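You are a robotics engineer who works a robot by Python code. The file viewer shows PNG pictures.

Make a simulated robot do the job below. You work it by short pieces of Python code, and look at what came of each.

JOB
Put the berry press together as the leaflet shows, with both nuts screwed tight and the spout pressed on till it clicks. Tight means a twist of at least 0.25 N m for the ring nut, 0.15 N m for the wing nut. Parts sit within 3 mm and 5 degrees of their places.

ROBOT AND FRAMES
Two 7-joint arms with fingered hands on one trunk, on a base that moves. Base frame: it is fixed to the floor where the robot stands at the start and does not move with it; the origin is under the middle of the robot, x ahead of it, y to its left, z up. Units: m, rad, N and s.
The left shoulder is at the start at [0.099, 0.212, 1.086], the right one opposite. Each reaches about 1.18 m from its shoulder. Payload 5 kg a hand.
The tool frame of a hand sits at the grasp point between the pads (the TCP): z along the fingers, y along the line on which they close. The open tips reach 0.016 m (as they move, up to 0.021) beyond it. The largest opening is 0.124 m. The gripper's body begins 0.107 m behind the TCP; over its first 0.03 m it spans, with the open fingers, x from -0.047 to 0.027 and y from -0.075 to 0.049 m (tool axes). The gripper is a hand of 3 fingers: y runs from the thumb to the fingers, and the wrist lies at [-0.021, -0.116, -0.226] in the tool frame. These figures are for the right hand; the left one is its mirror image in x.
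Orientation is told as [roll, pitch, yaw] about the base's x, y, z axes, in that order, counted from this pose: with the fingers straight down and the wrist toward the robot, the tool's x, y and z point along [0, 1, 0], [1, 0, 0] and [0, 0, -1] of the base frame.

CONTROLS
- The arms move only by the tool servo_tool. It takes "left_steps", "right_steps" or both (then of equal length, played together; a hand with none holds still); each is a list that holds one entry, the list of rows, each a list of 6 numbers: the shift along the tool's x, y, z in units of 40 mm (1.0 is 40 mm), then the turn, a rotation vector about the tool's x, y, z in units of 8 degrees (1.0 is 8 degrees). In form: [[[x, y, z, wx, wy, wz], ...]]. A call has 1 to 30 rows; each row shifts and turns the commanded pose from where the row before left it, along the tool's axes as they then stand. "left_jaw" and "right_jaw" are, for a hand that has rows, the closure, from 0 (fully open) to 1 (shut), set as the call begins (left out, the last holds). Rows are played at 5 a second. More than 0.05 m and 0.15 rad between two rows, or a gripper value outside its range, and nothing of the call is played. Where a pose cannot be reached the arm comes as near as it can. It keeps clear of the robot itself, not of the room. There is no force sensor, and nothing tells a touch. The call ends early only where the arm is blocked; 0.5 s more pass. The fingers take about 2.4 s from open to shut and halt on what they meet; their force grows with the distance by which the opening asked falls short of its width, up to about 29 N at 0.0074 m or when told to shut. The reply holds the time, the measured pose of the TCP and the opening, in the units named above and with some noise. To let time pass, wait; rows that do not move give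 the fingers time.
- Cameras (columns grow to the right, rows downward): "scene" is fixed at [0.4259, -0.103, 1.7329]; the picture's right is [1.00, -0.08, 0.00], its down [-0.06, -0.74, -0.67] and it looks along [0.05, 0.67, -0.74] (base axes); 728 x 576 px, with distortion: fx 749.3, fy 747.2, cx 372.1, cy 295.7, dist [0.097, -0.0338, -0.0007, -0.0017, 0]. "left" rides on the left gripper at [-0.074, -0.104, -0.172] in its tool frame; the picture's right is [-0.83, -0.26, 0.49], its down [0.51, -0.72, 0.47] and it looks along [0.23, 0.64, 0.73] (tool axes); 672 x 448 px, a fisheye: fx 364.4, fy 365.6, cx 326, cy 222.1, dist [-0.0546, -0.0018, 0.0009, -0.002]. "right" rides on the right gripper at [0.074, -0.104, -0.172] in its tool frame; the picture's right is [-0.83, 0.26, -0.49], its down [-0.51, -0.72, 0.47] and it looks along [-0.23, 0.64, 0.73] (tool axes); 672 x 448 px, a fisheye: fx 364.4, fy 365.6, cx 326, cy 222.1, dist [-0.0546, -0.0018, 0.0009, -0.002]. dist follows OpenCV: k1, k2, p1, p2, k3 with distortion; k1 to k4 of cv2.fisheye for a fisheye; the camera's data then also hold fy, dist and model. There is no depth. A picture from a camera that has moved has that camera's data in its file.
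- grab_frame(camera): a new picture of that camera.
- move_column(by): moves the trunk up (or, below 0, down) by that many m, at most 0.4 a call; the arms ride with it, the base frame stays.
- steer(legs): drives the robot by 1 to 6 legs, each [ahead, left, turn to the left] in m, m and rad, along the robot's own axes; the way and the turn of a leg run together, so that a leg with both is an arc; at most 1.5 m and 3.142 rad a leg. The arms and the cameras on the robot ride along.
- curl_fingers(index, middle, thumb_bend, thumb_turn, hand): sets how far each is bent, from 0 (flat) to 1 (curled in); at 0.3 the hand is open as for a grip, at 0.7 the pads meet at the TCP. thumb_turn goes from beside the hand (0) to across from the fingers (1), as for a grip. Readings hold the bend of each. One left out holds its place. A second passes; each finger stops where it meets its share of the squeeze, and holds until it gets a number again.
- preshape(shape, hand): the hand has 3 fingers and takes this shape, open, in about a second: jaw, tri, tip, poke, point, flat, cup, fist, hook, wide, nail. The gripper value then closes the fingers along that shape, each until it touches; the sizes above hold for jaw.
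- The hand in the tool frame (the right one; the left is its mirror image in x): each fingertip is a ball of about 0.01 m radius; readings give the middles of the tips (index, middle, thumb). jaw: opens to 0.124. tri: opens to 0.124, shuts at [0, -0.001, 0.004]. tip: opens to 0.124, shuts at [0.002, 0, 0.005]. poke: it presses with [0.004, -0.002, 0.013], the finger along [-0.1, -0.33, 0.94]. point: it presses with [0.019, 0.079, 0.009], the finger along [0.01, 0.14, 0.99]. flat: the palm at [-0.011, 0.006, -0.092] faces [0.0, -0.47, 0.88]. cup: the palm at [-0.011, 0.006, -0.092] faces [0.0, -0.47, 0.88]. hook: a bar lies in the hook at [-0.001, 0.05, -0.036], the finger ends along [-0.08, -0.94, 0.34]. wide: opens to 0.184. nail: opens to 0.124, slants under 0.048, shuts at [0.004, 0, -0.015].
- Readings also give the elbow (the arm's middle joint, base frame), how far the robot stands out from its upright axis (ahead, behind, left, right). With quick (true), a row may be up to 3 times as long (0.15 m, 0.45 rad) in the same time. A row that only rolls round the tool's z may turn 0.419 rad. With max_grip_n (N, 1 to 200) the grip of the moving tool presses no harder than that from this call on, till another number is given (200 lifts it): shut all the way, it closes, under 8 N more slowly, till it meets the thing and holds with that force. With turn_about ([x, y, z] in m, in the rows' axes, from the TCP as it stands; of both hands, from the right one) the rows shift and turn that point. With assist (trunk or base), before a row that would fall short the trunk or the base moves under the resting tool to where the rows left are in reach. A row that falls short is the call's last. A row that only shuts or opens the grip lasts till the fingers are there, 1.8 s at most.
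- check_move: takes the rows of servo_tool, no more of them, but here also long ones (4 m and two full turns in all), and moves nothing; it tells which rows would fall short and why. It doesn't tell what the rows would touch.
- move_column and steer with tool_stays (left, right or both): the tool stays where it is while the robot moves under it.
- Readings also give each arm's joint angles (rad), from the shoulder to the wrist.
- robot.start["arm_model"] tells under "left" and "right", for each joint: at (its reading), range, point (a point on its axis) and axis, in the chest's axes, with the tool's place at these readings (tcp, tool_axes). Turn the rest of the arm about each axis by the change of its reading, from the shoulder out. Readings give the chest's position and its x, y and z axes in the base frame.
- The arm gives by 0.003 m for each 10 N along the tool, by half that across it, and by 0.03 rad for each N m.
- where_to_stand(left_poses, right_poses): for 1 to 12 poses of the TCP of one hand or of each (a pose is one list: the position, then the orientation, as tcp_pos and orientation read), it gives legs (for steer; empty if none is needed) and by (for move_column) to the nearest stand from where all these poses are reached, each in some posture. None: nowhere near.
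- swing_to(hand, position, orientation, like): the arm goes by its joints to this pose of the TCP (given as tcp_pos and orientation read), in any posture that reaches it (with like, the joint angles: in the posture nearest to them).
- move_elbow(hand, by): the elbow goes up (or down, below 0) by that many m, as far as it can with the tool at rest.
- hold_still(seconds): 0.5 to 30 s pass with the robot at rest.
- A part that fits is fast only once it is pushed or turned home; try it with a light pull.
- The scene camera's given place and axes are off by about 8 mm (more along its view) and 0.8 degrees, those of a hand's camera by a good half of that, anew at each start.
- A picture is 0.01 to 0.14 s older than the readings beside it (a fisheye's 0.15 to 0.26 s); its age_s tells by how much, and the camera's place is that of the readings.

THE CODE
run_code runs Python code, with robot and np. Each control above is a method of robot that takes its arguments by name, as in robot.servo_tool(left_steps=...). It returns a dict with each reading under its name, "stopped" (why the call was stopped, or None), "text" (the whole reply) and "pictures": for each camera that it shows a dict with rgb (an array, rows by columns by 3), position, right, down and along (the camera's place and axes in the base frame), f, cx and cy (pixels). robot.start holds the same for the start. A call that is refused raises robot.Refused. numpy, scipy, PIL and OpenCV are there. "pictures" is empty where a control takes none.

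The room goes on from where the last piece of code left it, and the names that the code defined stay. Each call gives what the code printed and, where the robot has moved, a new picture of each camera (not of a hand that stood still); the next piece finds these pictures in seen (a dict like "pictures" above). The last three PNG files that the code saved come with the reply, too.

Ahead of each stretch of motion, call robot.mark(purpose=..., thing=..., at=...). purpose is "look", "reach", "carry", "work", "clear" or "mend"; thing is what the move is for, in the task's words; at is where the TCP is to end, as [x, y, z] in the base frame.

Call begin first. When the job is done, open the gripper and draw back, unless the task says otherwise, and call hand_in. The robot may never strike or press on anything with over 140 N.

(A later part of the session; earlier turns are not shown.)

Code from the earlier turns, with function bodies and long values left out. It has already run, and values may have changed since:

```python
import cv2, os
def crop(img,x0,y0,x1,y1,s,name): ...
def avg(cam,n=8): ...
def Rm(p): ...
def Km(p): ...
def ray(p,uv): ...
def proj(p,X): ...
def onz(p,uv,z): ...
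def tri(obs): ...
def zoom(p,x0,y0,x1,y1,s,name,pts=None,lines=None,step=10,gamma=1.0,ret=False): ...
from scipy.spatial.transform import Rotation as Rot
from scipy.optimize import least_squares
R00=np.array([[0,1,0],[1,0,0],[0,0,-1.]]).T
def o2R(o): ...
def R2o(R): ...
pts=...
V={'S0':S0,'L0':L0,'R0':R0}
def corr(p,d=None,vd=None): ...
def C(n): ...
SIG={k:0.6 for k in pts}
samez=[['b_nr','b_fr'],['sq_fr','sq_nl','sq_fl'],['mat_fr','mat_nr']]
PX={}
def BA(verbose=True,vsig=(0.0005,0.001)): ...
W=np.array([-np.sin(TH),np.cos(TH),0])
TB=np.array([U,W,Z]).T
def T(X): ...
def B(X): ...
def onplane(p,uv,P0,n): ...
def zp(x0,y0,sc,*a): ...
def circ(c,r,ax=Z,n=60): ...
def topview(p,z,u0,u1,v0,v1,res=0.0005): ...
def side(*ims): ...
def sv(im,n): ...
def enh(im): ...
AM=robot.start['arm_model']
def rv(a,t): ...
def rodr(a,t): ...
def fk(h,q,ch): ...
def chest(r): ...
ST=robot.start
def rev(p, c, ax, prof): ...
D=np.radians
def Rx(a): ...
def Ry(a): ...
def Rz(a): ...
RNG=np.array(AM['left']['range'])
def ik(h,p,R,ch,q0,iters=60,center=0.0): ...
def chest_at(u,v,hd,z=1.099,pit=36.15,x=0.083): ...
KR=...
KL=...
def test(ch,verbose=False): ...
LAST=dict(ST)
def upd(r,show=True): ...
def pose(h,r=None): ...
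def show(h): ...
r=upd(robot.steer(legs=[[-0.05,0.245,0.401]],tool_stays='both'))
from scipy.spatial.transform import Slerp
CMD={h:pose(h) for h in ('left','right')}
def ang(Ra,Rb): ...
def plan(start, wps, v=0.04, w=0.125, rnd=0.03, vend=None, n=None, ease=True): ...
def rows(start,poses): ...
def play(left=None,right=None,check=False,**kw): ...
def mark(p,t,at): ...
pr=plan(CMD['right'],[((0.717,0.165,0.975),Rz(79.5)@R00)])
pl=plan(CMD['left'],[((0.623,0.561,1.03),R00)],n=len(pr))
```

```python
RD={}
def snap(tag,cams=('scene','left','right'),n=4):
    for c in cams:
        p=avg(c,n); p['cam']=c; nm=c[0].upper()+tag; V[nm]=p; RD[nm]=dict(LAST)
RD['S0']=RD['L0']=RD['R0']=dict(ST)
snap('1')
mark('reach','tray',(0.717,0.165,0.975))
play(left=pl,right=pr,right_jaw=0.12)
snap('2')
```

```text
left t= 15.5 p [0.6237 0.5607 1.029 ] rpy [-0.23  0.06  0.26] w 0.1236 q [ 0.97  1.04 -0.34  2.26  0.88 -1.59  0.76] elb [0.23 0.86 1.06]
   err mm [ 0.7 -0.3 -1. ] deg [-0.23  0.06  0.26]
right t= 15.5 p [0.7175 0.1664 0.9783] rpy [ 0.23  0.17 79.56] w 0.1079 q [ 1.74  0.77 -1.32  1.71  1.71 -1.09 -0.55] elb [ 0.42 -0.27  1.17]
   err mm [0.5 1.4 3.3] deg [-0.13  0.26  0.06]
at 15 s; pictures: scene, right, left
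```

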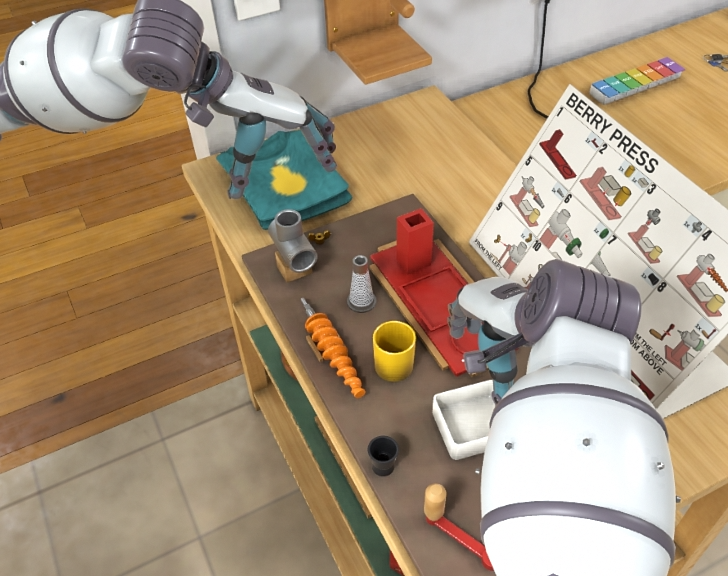

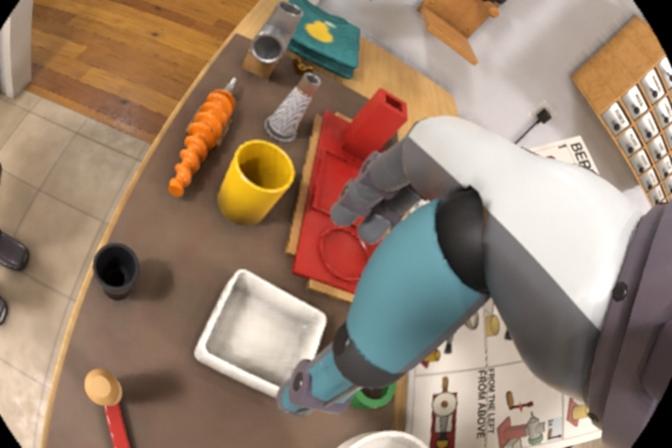

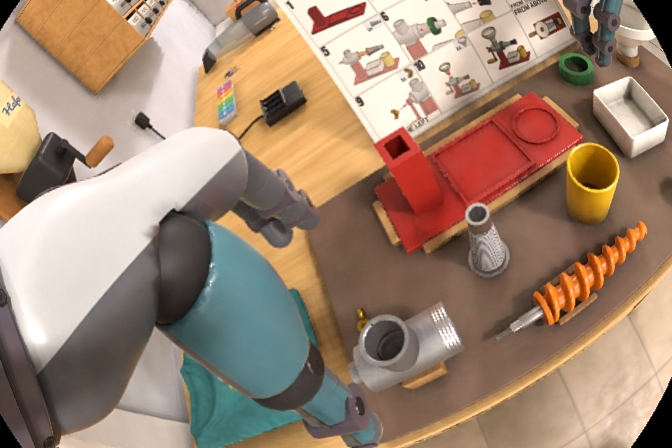

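```python
def patch(p,X,e1,e2,half,res):
    g=np.arange(-half,half+1)*res; a,b=np.meshgrid(g,g)
    Y=X+a.reshape(-1,1)*e1+b.reshape(-1,1)*e2
    m=proj(p,Y).astype(np.float32).reshape(len(g),len(g),2)
    H_,W_=p['rgb'].shape[:2]
    ok=m[...,0].min()>1 and m[...,1].min()>1 and m[...,0].max()<W_-2 and m[...,1].max()<H_-2 and ((X-p['position'])@p['along'])>0
    im=cv2.remap(p['rgb'],m[...,0],m[...,1],cv2.INTER_CUBIC).astype(np.float32)
    return cv2.GaussianBlur(cv2.cvtColor(im,cv2.COLOR_RGB2GRAY),(0,0),1.2),ok
def match(pa,pb,X,e1,e2,half=16,srch=7,res=0.001):
    a,ok1=patch(pa,X,e1,e2,half,res); b,ok2=patch(pb,X,e1,e2,half+srch,res)
    if not(ok1 and ok2): return None,0
    c=cv2.matchTemplate(b,a,cv2.TM_CCOEFF_NORMED); j,i=np.unravel_index(c.argmax(),c.shape)
    if min(i,j)==0 or max(i,j)==2*srch: return None,0
    dx=(c[j,i-1]-c[j,i+1])/(2*(c[j,i-1]-2*c[j,i]+c[j,i+1])); dy=(c[j-1,i]-c[j+1,i])/(2*(c[j-1,i]-2*c[j,i]+c[j+1,i]))
    return proj(pb,X+e1*(i+dx-srch)*res+e2*(j+dy-srch)*res)[0],c[j,i]
LP0=B([0.9165,0.27,0.831]); le2=B([0.1255,0,0.217]); le2/=np.linalg.norm(le2); le1=-W
im,_=patch(C('S0'),LP0+le2*0.16,le1,le2,200,0.001)
cs=cv2.goodFeaturesToTrack(im[45:355,8:392],36,0.08,30,blockSize=15).reshape(-1,2)+[8,45]
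FEAT={}
for i,c in enumerate(cs):
    X=LP0+le2*0.16+le1*(c[0]-200)*0.001+le2*(c[1]-200)*0.001
    FEAT['_lf%d'%i]=dict(X=X,e1=le1,e2=le2,ref='S0',uv=proj(C('S0'),X)[0],half=16)
def automatch(vn,thr=0.85,keys=None):
    n=0
    for k,f in FEAT.items():
        if keys and not any(k.startswith(a) for a in keys): continue
        if f['ref']==vn: continue
        ref=C(f['ref']); nrm=np.cross(f['e1'],f['e2']); X=onplane(ref,[f['uv']],PX.get(k,f['X']),nrm)[0]
        vw=C(vn); dv=X-vw['position']
        if abs(dv@nrm)/np.linalg.norm(dv)<0.35: continue
        uv,c=match(ref,vw,X,f['e1'],f['e2'],f['half'])
        if uv is not None and c>thr:
            if k not in pts: pts[k]=[(f['ref'],tuple(f['uv']))]; SIG[k]=0.4
            pts[k]=[o for o in pts[k] if o[0]!=vn]+[(vn,tuple(uv))]; n+=1
    return n
for vn in ['L0','R0','L1','R1','L2','R2']: print(vn,automatch(vn))
l2=C('L2'); r2=C('R2')
P_=np.array([PX[k] for k in PX])
zoom(l2,360,80,600,270,6,'a.png',pts=proj(l2,P_))
zoom(r2,220,0,420,310,4.5,'b.png',pts=proj(r2,P_))
zoom(l2,330,270,560,420,6,'c.png')
```

```text
L0 21
R0 11
L1 21
R1 10
L2 15
R2 6
at 15 s; pictures: a.png, b.png, c.png
```

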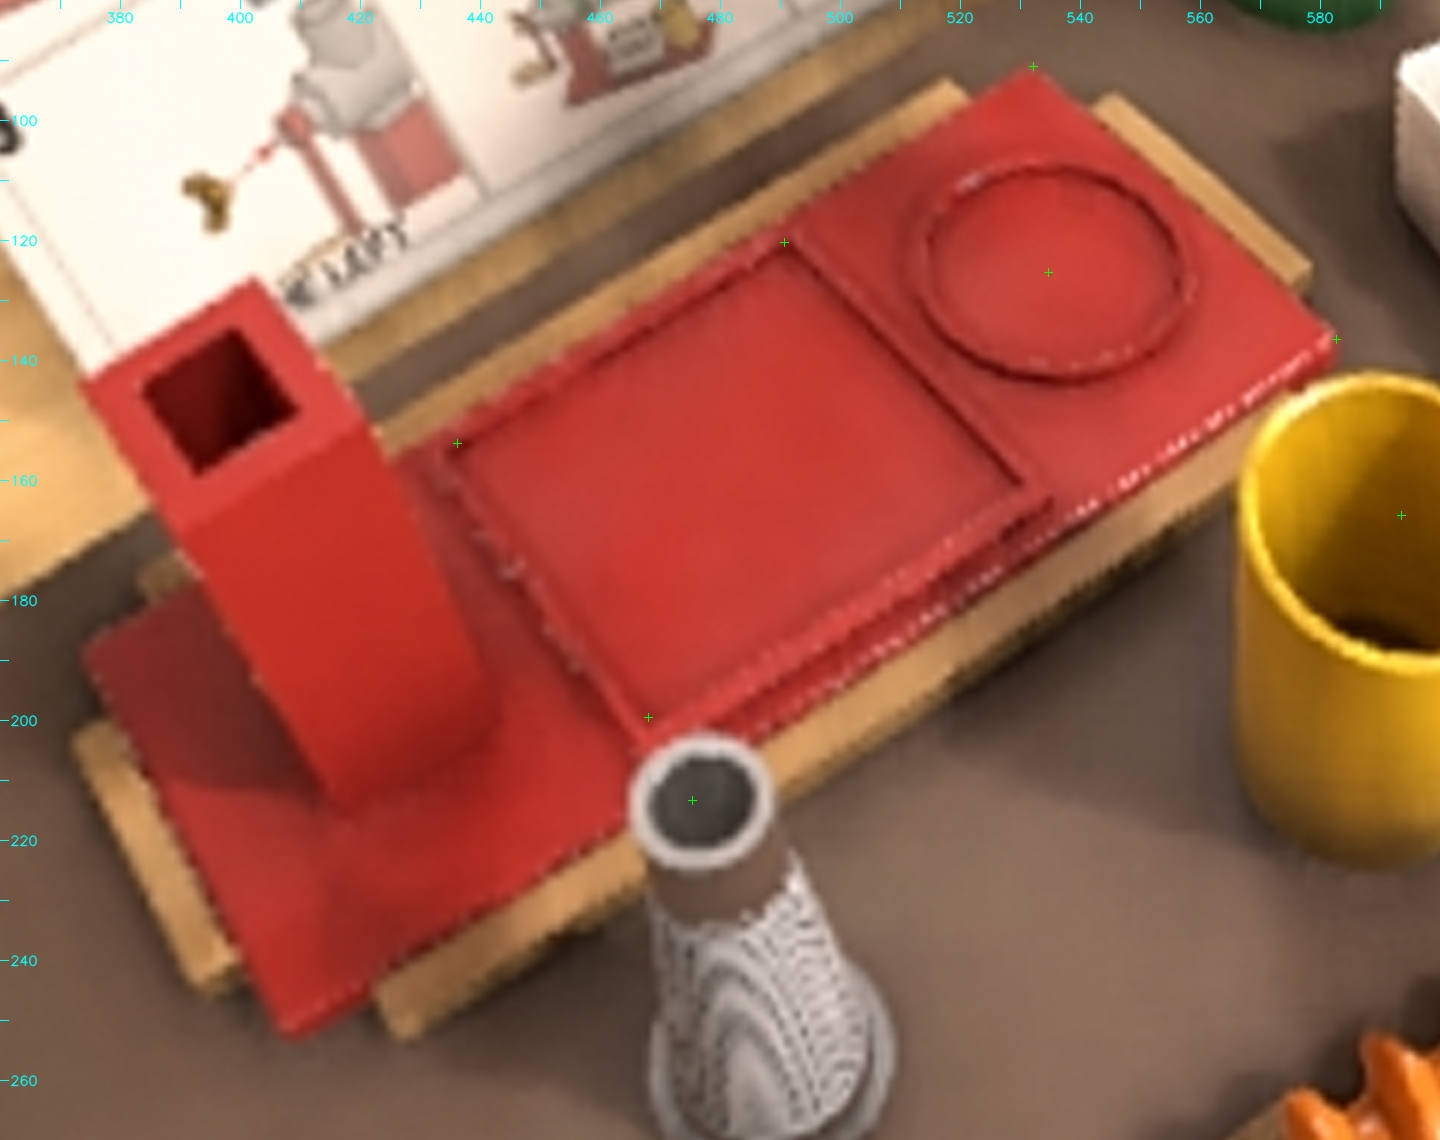

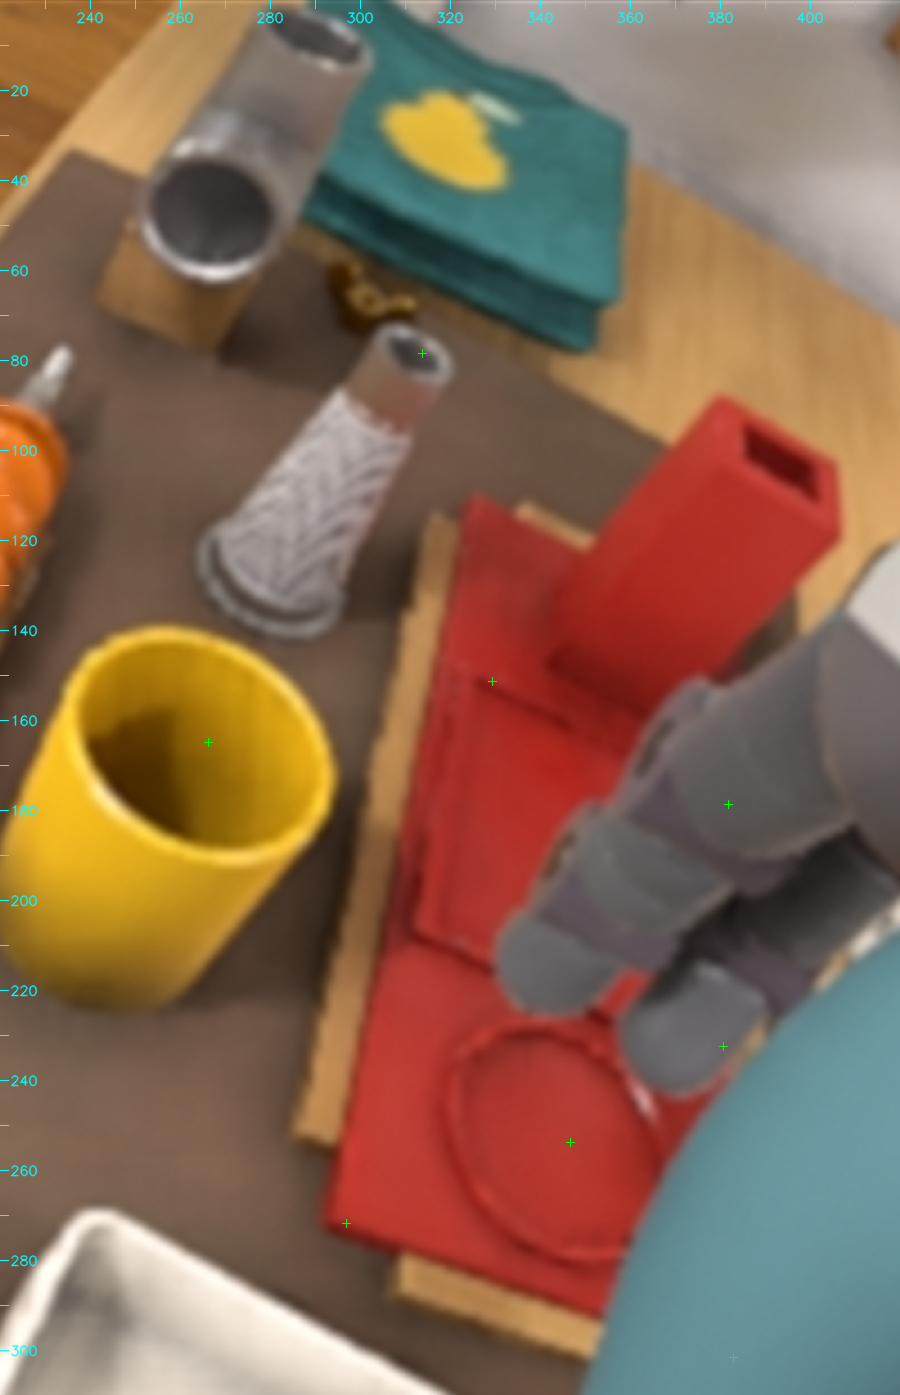

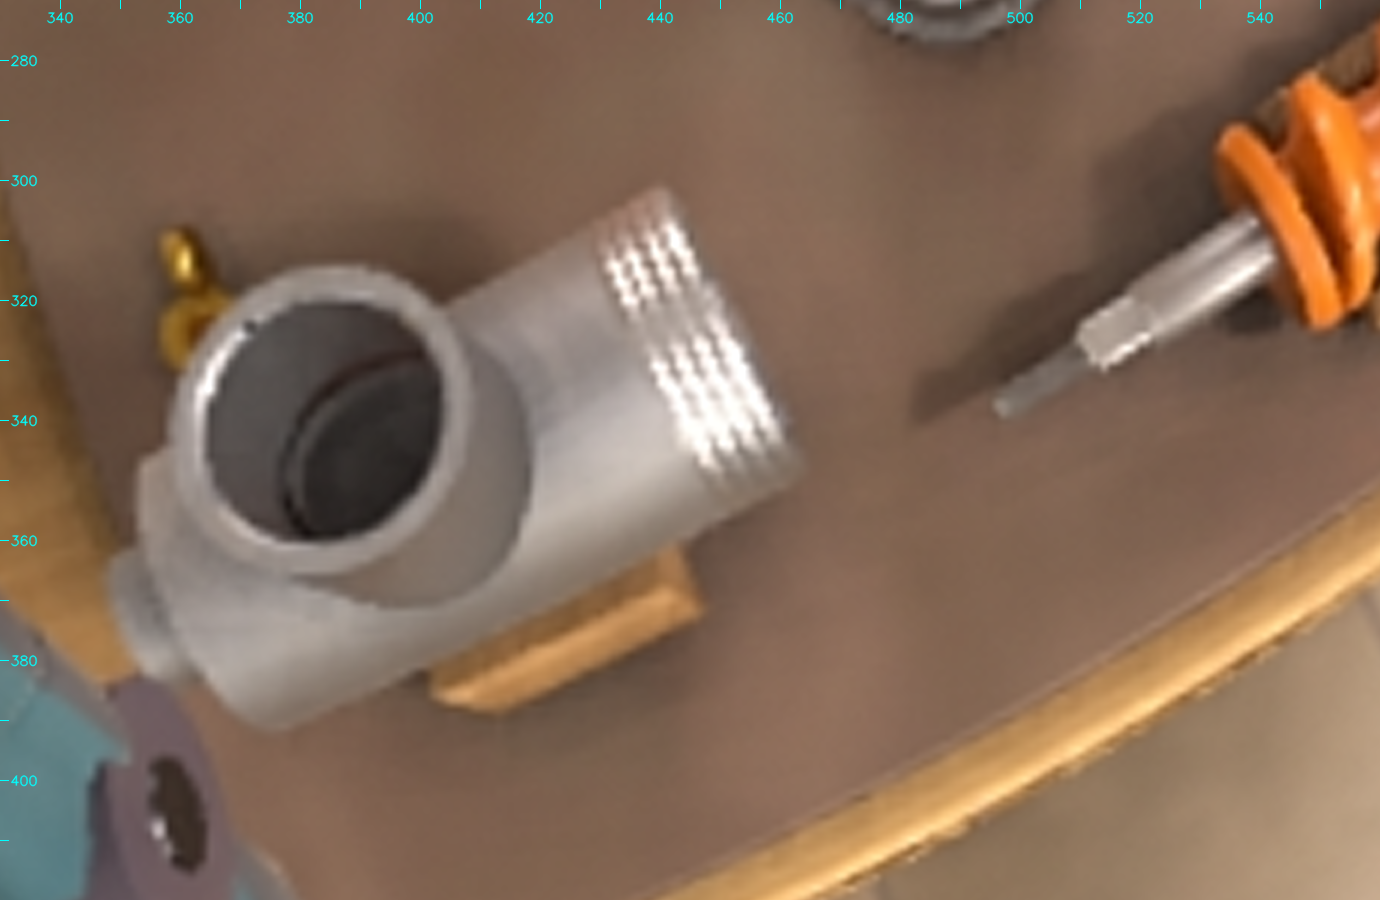

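```python
old={k:V[k] for k in ('L2','R2')}
snap('2')
for k in old: print(k,(V[k]['position']-old[k]['position'])*1000,V[k]['along']-old[k]['along'],np.abs(V[k]['rgb'].astype(int)-old[k]['rgb']).mean(),V[k]['age_s'],old[k]['age_s'])
for vn in ['L2','R2']: print(vn,automatch(vn))
def add(k,vn,uv,sig=None):
    pts[k]=[o for o in pts.get(k,[]) if o[0]!=vn]+[(vn,tuple(np.ravel(uv)))]
    if sig: SIG[k]=sig
a=lambda *x: zp(360,80,6,*x)
add('b_fr','L2',a(1030,64)); add('b_nr','L2',a(1336,335)); add('b_nl','L2',a(283,1026)); add('b_nl','S0',(369.7,255.4)); add('b_fl','L2',a(80,655))
add('sieve','L2',a(702,801)); add('ringrec','L2',a(1055,268)); SIG['ringrec']=1.0
for k,uv in dict(c_fl=(78,382),c_fr=(256,275),c_nr=(364,415),c_nl=(188,532),s_fl=(139,392),s_fr=(238,326),s_nr=(300,409),s_nl=(196,476)).items(): add(k,'L2',a(*uv))
a=lambda *x: zp(360,200,7,*x)
for k,uv in dict(c_nr=(340,222),c_fr=(514,157),c_nl=(255,122),s_nr=(355,186),s_fr=(460,146),s_nl=(310,131)).items(): add(k,'S0',a(*uv))
a=lambda *x: zp(220,0,4.5,*x)
add('b_nr','R2',a(328,1222)); add('b_nl','R2',a(476,493)); add('sieve','R2',a(413,353)); add('cup','R2',a(205,743)); add('c_nl','R2',a(723,394)); add('c_fl','R2',a(836,462)); add('c_fr','R2',a(842,536))
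add('mat_nl','R2',a(72,148)); add('mat_nl','S0',zp(235,170,8,(52,680)))
add('mouth','R2',a(212,212),1.0); add('mouth','S0',zp(235,170,8,(548,718)))
add('inlet','L2',zp(330,270,6,(322,420))); add('inlet','S0',zp(235,170,8,(418,383)))
add('stud','L2',zp(330,270,6,(1000,408)),1.0); add('stud','S0',zp(235,170,8,(535,1022))); add('stud','R2',a(62,352))
for k in ('b_fl','s_fl'): pts.pop(k)
samez[:]=[['b_nr','b_fr','b_nl'],['sq_fr','sq_nl','sq_fl'],['mat_fr','mat_nr','mat_nl'],['c_fl','c_fr','c_nr','c_nl','s_fr','s_nr','s_nl']]
zoom(V['S2'],215,100,355,210,7,'a.png',pts=proj(C('S2'),B(pose('left')[0]+np.array(LAST['left_fingertips'])@pose('left')[1].T)))
import time; t=time.time(); BA(); print(time.time()-t)
for k in PX:
    if k[0]!='_': print(k,T(PX[k]).round(4))
```

```text
L2 [0. 0. 0.] [0. 0. 0.] 2.7759176587301586 0.206 0.206
R2 [0. 0. 0.] [0. 0. 0.] 6.6071672158446715 0.214 0.214
L2 15
R2 6
scene [ -0.4  -2.9   0.4 -15.4 -10.4   8.8] sd [3.5 2.9 2.2 2.6 3.4 1.7]
left [-2.6 -6.2  5.5  6.8  9.6  4.9] sd [1.  1.1 1.1 3.1 2.7 1.9]
right [ 0.4  1.8 -4.4 -0.4 -5.4 -2.3] sd [0.9 1.  1.1 2.4 2.  1.5]
L0 37 rms 0.34 [] [ 0.2 -0.  -0.3 -0.2  0.2 -1.1]
L1 21 rms 0.12 [] [-0.3  0.1  0.5 -0.6 -0.6 -0.3]
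L2 29 rms 0.3 [] [ 0.  -0.2 -0.1  0.9  0.5  1.9]
R0 18 rms 0.34 [] [-0.2  0.1  0.1 -0.3 -0.1  0. ]
R1 10 rms 0.12 [] [-0.  -0.1 -0.1  0.3 -0.3  0.2]
R2 16 rms 0.5 [] [ 0.3  0.   0.   0.   0.3 -0.2]
S0 55 rms 0.35 [] 
[('L0', [0.3, -2.5]), ('L0', [0.5, 0.9]), ('L0', [-2.1, -3.5]), ('R0', [-0.6, 0.0]), ('R0', [-1.9, 0.4]), ('R0', [0.3, -1.1]), ('S0', [0.2, -1.5]), ('S0', [0.2, -0.4])]
b_nr [0.5855 0.5153 0.8429] [0.9 1.  1.8]
b_fr [0.6853 0.5578 0.843 ] [1.3 1.2 1.9]
sq_fr [0.6406 0.6339 0.8484] [1.5 1.5 2.3]
sq_nl [0.527  0.6856 0.8486] [1.2 1.6 2.3]
sq_fl [0.6052 0.7165 0.8486] [1.4 1.9 2.3]
ringrec [0.6188 0.5752 0.8449] [1.7 1.4 2.6]
cup [0.4975 0.5422 0.9051] [0.8 1.1 1.8]
sieve [0.4589 0.6732 0.9286] [0.8 1.2 1.6]
spout [0.467  0.3836 0.8779] [0.9 0.9 2.1]
ring [0.7153 0.4671 0.8509] [1.4 1.2 2.3]
hop [0.7347 0.3492 0.9217] [2.2 1.7 3.1]
hub [0.585  0.2479 0.8463] [1.2 0.9 2.4]
knob [0.5225 0.3053 0.9114] [1.1 1.1 2.3]
mat_fr [0.8268 0.315  0.8313] [1.8 1.3 2.4]
mat_nr [0.5213 0.1856 0.8313] [1.1 0.9 2.3]
augtip [0.4433 0.4869 0.8543] [1.3 1.4 3.3]
tray_fr [0.6457 0.4029 0.8741] [1.9 1.7 3.2]
b_nl [0.48   0.7651 0.843 ] [1.1 1.7 1.9]
c_fl [0.5617 0.7671 0.9392] [1.2 1.6 1.6]
c_fr [0.5763 0.7324 0.9391] [1.1 1.4 1.5]
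c_nr [0.5369 0.7158 0.9392] [1.1 1.4 1.6]
c_nl [0.5222 0.7482 0.9392] [1.1 1.5 1.5]
s_fr [0.5653 0.7367 0.9391] [1.2 1.5 1.6]
s_nr [0.5416 0.7267 0.9392] [1.1 1.4 1.6]
s_nl [0.5333 0.7458 0.9391] [1.2 1.5 1.6]
mat_nl [0.2665 0.7972 0.8313] [1.6 2.9 2.4]
mouth [0.3742 0.7056 0.904 ] [1.8 4.4 3.8]
inlet [0.3538 0.7511 0.9506] [1.  1.7 2.4]
stud [0.3656 0.6715 0.854 ] [1.1 1.5 2.2]
8.15350341796875
b_nr [0.7403 0.2456 0.8429]
b_fr [0.8488 0.2456 0.843 ]
sq_fr [0.8374 0.3332 0.8484]
sq_nl [0.753  0.4252 0.8486]
sq_fl [0.837  0.4231 0.8486]
ringrec [0.7944 0.2877 0.8449]
cup [0.6698 0.3048 0.9051]
sieve [0.6855 0.4404 0.9286]
spout [0.5797 0.1707 0.8779]
ring [0.841  0.1504 0.8509]
hop [0.8127 0.0343 0.9217]
hub [ 0.6354 -0.0004  0.8463]
knob [0.6003 0.0769 0.9114]
mat_fr [ 0.8842 -0.0331  0.8313]
mat_nr [ 0.5524 -0.0329  0.8313]
augtip [0.5983 0.2749 0.8543]
tray_fr [0.7518 0.1186 0.8741]
b_nl [0.7408 0.5167 0.843 ]
c_fl [0.8167 0.4866 0.9392]
c_fr [0.8166 0.449  0.9391]
c_nr [0.7739 0.4492 0.9392]
c_nl [0.7731 0.4847 0.9392]
s_fr [0.8082 0.4573 0.9391]
s_nr [0.7825 0.4573 0.9392]
s_nl [0.7823 0.4781 0.9391]
mat_nl [0.5568 0.6297 0.8313]
mouth [0.6201 0.5033 0.904 ]
inlet [0.6192 0.5531 0.9506]
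stud [0.5989 0.4753 0.854 ]
at 15 s; pictures: a.png
```

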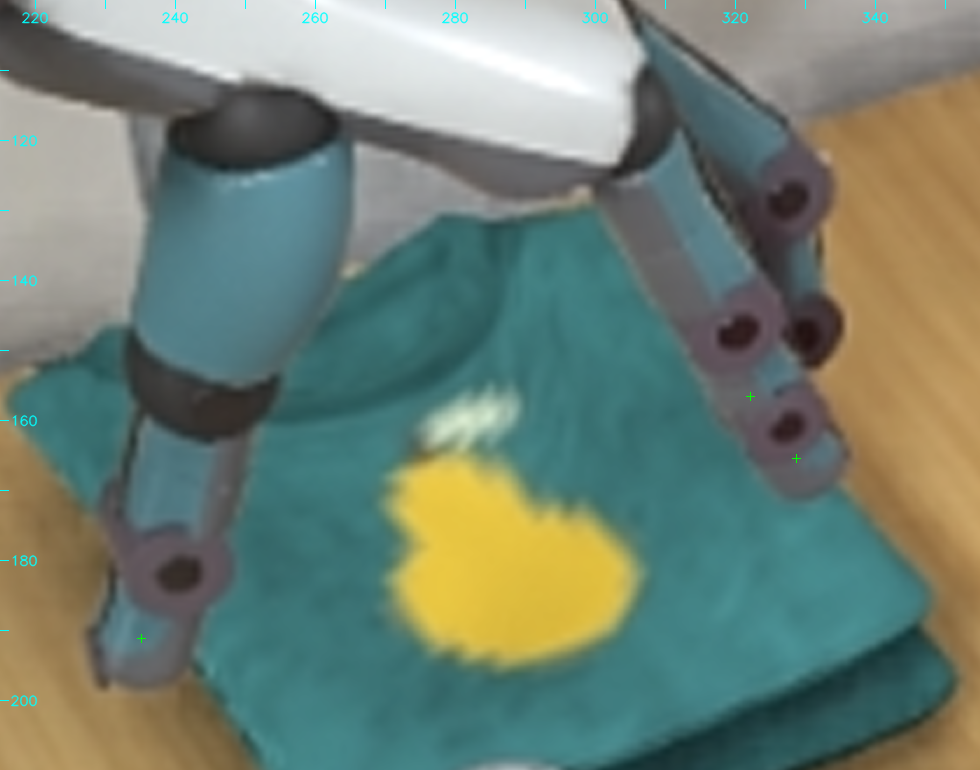

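```python
g=lambda im: cv2.cvtColor(im,cv2.COLOR_RGB2GRAY).astype(np.float32)
for k in old: print(k,cv2.phaseCorrelate(g(old[k]['rgb'][:300,50:330] if k=='R2' else old[k]['rgb'][:,380:]),g(V[k]['rgb'][:300,50:330] if k=='R2' else V[k]['rgb'][:,380:])))
def rrect(c,yaw,a,b,rad=0.006):
    o=[]
    for sx,sy,t0 in [(1,1,0),(-1,1,90),(-1,-1,180),(1,-1,270)]:
        for t in np.linspace(t0,t0+90,6): o.append([sx*(a/2-rad)+rad*np.cos(D(t)),sy*(b/2-rad)+rad*np.sin(D(t)),0])
    o.append(o[0]); o=np.array(o); o=np.vstack([np.linspace(o[i],o[i+1],max(2,int(np.linalg.norm(o[i+1]-o[i])/0.004)+1))[:-1] for i in range(len(o)-1)]+[o[-1:]])
    return np.array(c)+o@Rz(yaw).T
def ov(views,curves,name='a.png',size=480,pad=10,gamma=1.0,ncol=3,pts3=None):
    ims=[]
    for vn in views:
        p=C(vn); ln=[proj(p,B(c)) for c in curves]; al=np.vstack(ln); lo=al.min(0)-pad; hi=al.max(0)+pad
        c=(lo+hi)/2; hw=int(np.ceil(max(hi-lo)/2))
        im=zoom(p,int(c[0])-hw,int(c[1])-hw,int(c[0])+hw,int(c[1])+hw,size/(2*hw),0,lines=ln,ret=True,gamma=gamma,pts=None if pts3 is None else proj(p,B(pts3)))
        im=np.pad(im,((0,size-im.shape[0]),(0,size-im.shape[1]),(0,0)))
        cv2.putText(im,vn,(size-60,size-10),0,0.7,(255,255,0),2); ims.append(im)
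    while len(ims)>ncol and len(ims)%ncol: ims.append(np.zeros_like(ims[0]))
    sv(np.vstack([side(*ims[i:i+ncol]) for i in range(0,len(ims),ncol)]),name)
tr_=rrect((0.716,0.1642,0.874),-10.5,0.092,0.084)
ov(['S0','L0','L2','R2'],[tr_,rrect((0.716,0.1642,0.833),-10.5,0.092,0.084)],size=640,ncol=2)
print(LAST['right_fingertips'])
```

```text
L2 ((0.0020220504996188993, 0.003715646717097343), 0.9997973031220613)
R2 ((0.018453286783454814, -0.014550265908127358), 0.9964624758119937)
[[0.0084, 0.0641, 0.0057], [-0.016, 0.064, 0.0054], [0.0002, -0.0651, 0.0041]]
at 15 s; pictures: a.png
```

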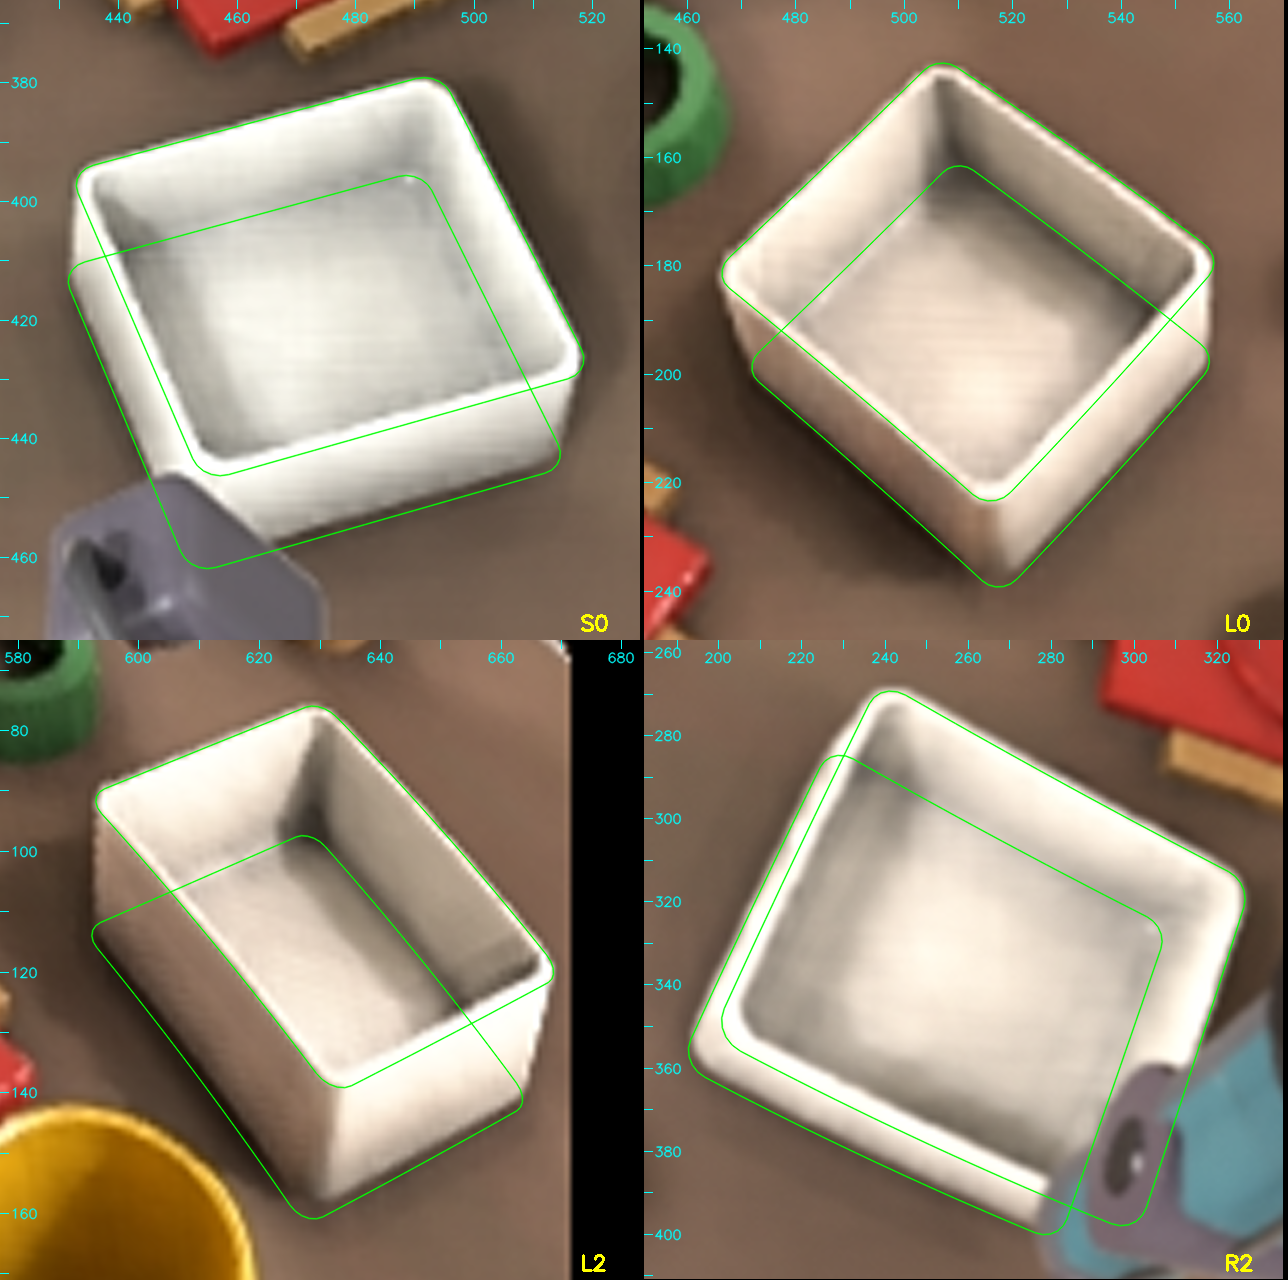

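```python
mark('reach','tray',(0.716,0.1642,0.867))
Rt=Rz(79.5)@R00
play(right=plan(CMD['right'],[((0.7160,0.1642,0.866),Rt)],v=0.03))
```

```text
right t= 17.0 p [0.7161 0.1659 0.8667] rpy [ 0.23  0.17 79.44] w 0.1079 q [ 1.6   0.75 -1.36  1.66  1.63 -0.98 -0.63] elb [ 0.4  -0.27  1.12]
   err mm [0.1 1.7 0.7] deg [-0.13  0.26 -0.06]
at 17 s; pictures: scene, right
```

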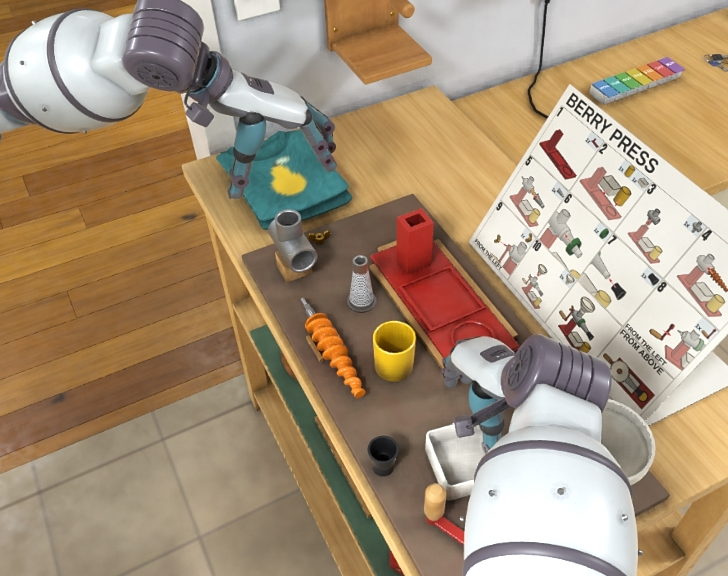

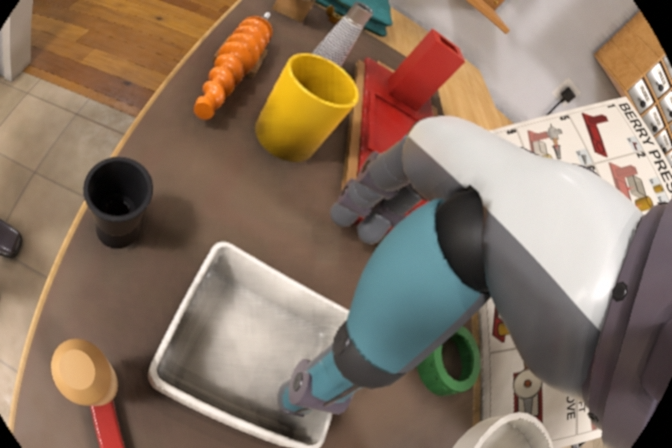

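```python
snap('3')
print(LAST['text'])
p,R=pose('right'); tips=p+np.array(LAST['right_fingertips'])@R.T; print(tips.round(4))
zoom(V['R3'],120,130,480,448,3.5,'a.png',lines=[proj(C('R3'),B(tr_))],pts=proj(C('R3'),B(tips)))
zoom(V['L3'],540,0,672,200,6,'b.png',lines=[proj(C('L3'),B(tr_))],pts=proj(C('L3'),B(tips)))
zoom(V['S3'],400,320,560,540,5,'c.png',lines=[proj(C('S3'),B(tr_))],pts=proj(C('S3'),B(tips)))
```

```text
clock: 17.0
left_tcp_pos: [0.3551, 0.7596, 1.0293]
left_orientation: [-0.004, 0.001, 0.406]
left_gripper_width: 0.1236
left_shape: jaw
left_bend: [0.3, 0.3, 0.3, 0.97]
left_fingertips: [[-0.0091, 0.071, 0.0038], [0.0156, 0.072, 0.0048], [0.0003, -0.072, 0.0017]]
left_joint angles: [0.974, 1.037, -0.346, 2.258, 0.874, -1.59, 0.756]
left_elbow: [-0.1294, 0.8823, 1.0646]
right_tcp_pos: [0.5944, 0.4325, 0.8667]
right_orientation: [0.004, 0.003, 1.788]
right_gripper_width: 0.1079
right_shape: jaw
right_bend: [0.35, 0.35, 0.35, 0.98]
right_fingertips: [[0.0084, 0.0641, 0.0057], [-0.016, 0.064, 0.0054], [0.0002, -0.0651, 0.0041]]
right_joint angles: [1.602, 0.754, -1.356, 1.662, 1.634, -0.983, -0.627]
right_elbow: [0.4777, -0.0912, 1.1189]
right joints allow a turn about the tool's z of: [3.142, -2.618]
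trunk travel left (down, up): [-0.455, 0.108]
robot x, y, heading: [-0.1006, 0.2287, 0.394]
stands out: [0.783, 0.26, 0.714, 0.602]
chest position: [-0.0536, 0.245, 1.2715]
chest axes: [[0.8351, 0.3494, -0.4248], [-0.386, 0.9225, 0.0], [0.3919, 0.164, 0.9053]]
[[0.7196 0.2304 0.8608]
 [0.7436 0.2258 0.861 ]
 [0.704  0.1019 0.8628]]
at 17 s; pictures: a.png, b.png, c.png
```

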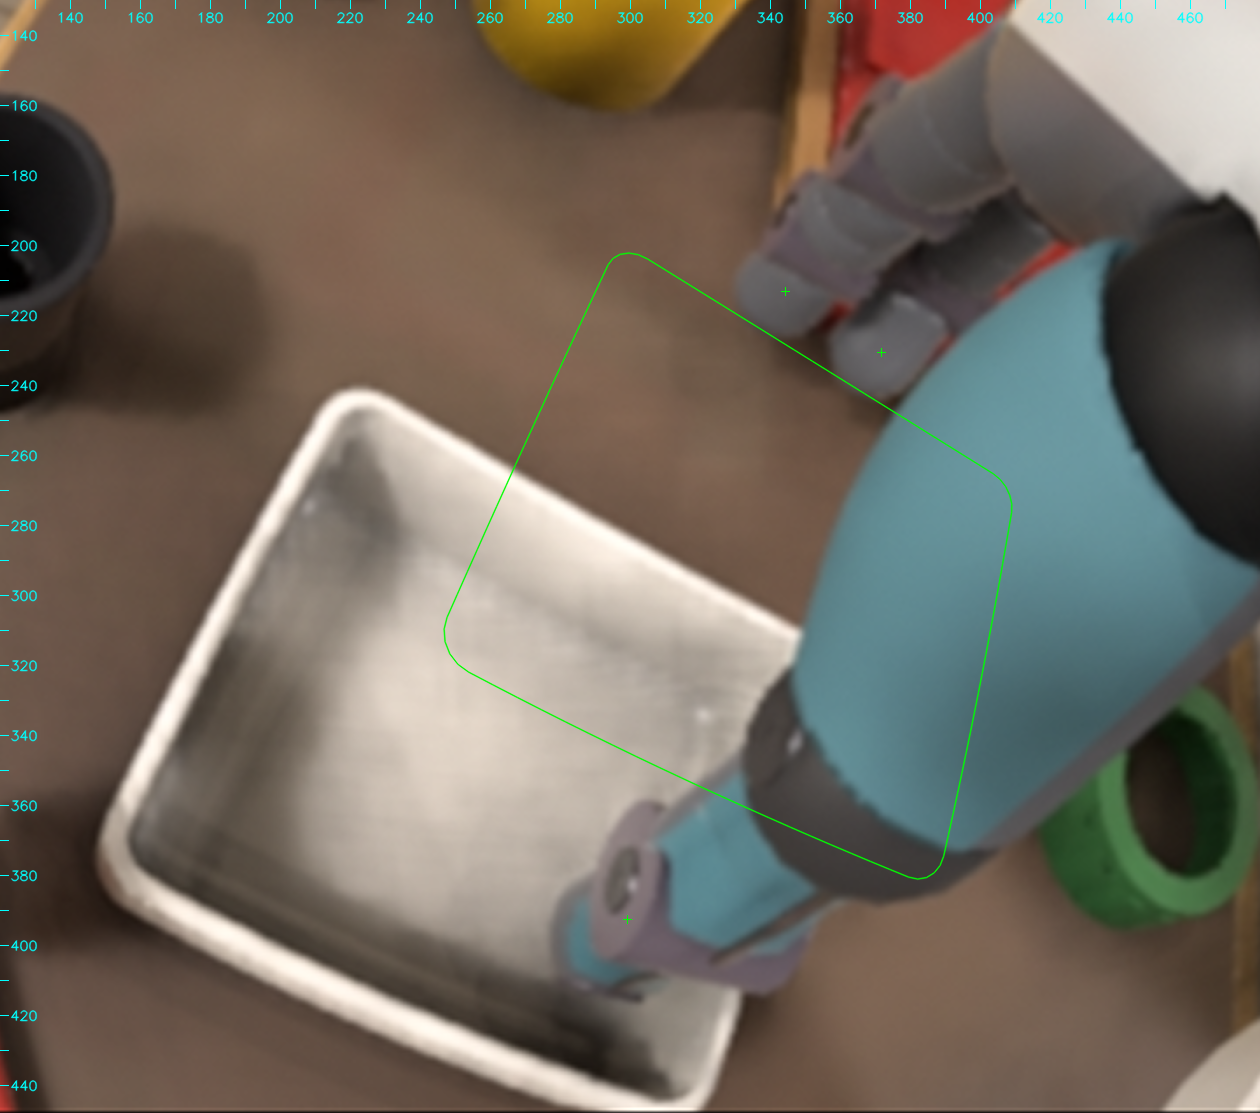

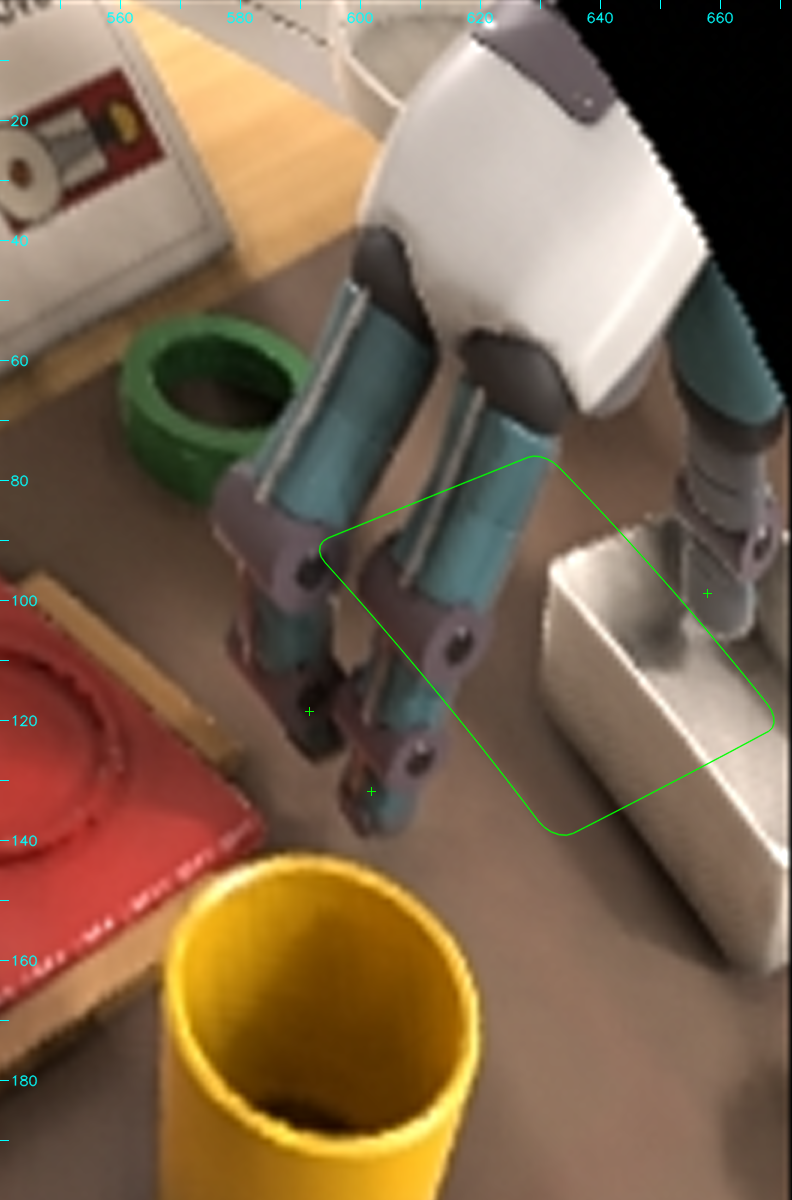

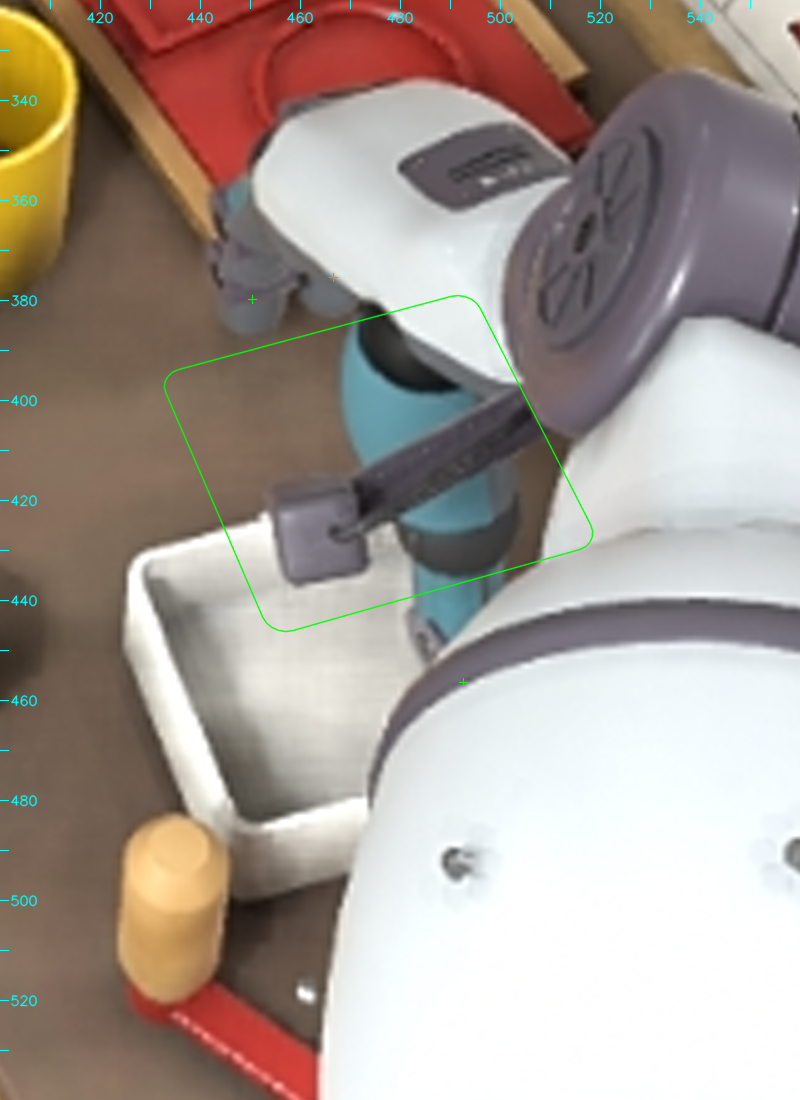

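```python
from scipy.ndimage import map_coordinates
from scipy.spatial import cKDTree
def fitpts(model,x0,obs,prior=None):
    # model(x)-> dict name->3D polyline (table frame); obs: list (view,name,uv list)
    def f(x):
        m=model(x); r=[]
        for vn,nm,uv in obs:
            c=proj(C(vn),B(m[nm])); uv=np.array(uv,float).reshape(-1,2)
            if len(c)==1: r+=list((uv-c).ravel()); continue
            a=c[:-1]; d=c[1:]-a
            for u in uv:
                t=np.clip(((u-a)*d).sum(1)/((d*d).sum(1)+1e-12),0,1); e=u-(a+d*t[:,None]); i=np.argmin((e*e).sum(1))
                r.append(np.sign(d[i,0]*e[i,1]-d[i,1]*e[i,0])*np.hypot(*e[i]))
        if prior is not None: r+=list((x-np.array(x0))/np.array(prior)*0.5)
        return np.array(r)
    s=least_squares(f,x0,x_scale=prior if prior is not None else 1.0,diff_step=None)
    sd=np.sqrt(np.diag(np.linalg.pinv(s.jac.T@s.jac)))*0.5
    print('fit',s.x.round(4),'sd',sd.round(4),'rms',np.sqrt(np.mean(s.fun**2)).round(2))
    return s.x
m=lambda x:{'rim':rrect((x[0],x[1],0.874),x[2],0.092,0.084)}
x=fitpts(m,[0.685,0.118,-10.5],[('R3','rim',zp(120,130,3.5,(600,513),(780,620),(420,410),(290,455),(200,615),(130,775),(200,935),(400,1030))),('S3','rim',zp(400,320,5,(200,532),(250,519),(300,815+10)))],prior=[.02,.02,10])
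tr2=m(x)['rim']
ov(['R3','S3','L3'],[tr2],size=480)
sv(np.abs(V['L3']['rgb'].astype(int)-V['L2']['rgb']).clip(0,60).astype(np.uint8)*4,'b.png')
```

```text
fit [  0.6765   0.1194 -10.2501] sd [0.0001 0.0001 0.2403] rms 1.2
at 17 s; pictures: a.png, b.png
```

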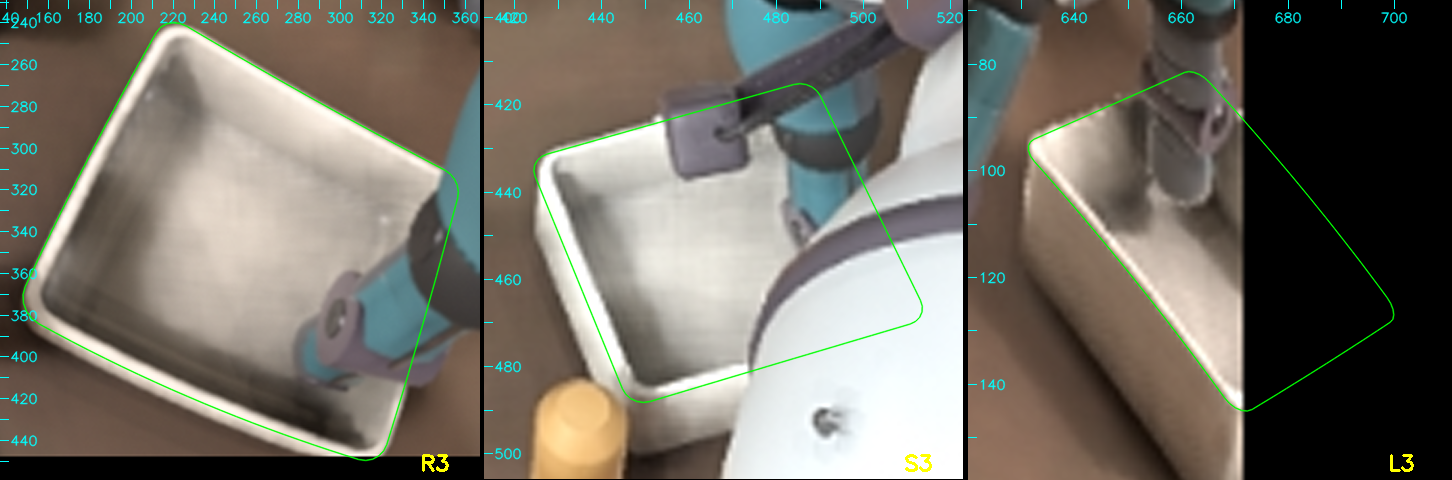

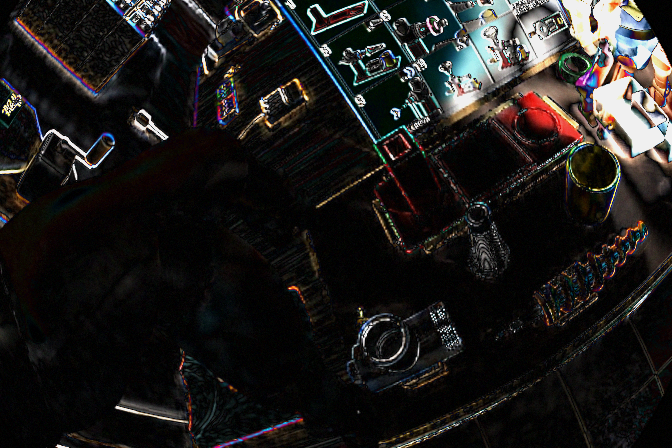

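```python
mark('mend','tray',(0.6765,0.1185,0.866))
play(right=plan(CMD['right'],[((0.714,0.1642,0.912),Rt),((0.6765,0.1182,0.912),Rt),((0.6765,0.1182,0.8655),Rt)],v=0.025,rnd=0.012))
snap('4',('right','scene'))
ov(['R4','S4'],[tr2],size=600)
```

```text
right t= 19.0 p [0.6789 0.118  0.8656] rpy [ 0.23  0.17 79.44] w 0.1079 q [ 1.57  0.88 -1.35  1.77  1.65 -0.97 -0.65] elb [ 0.37 -0.31  1.13]
   err mm [ 2.4 -0.2  0.1] deg [-0.13  0.26 -0.06]
at 19 s; pictures: scene, right, a.png
```

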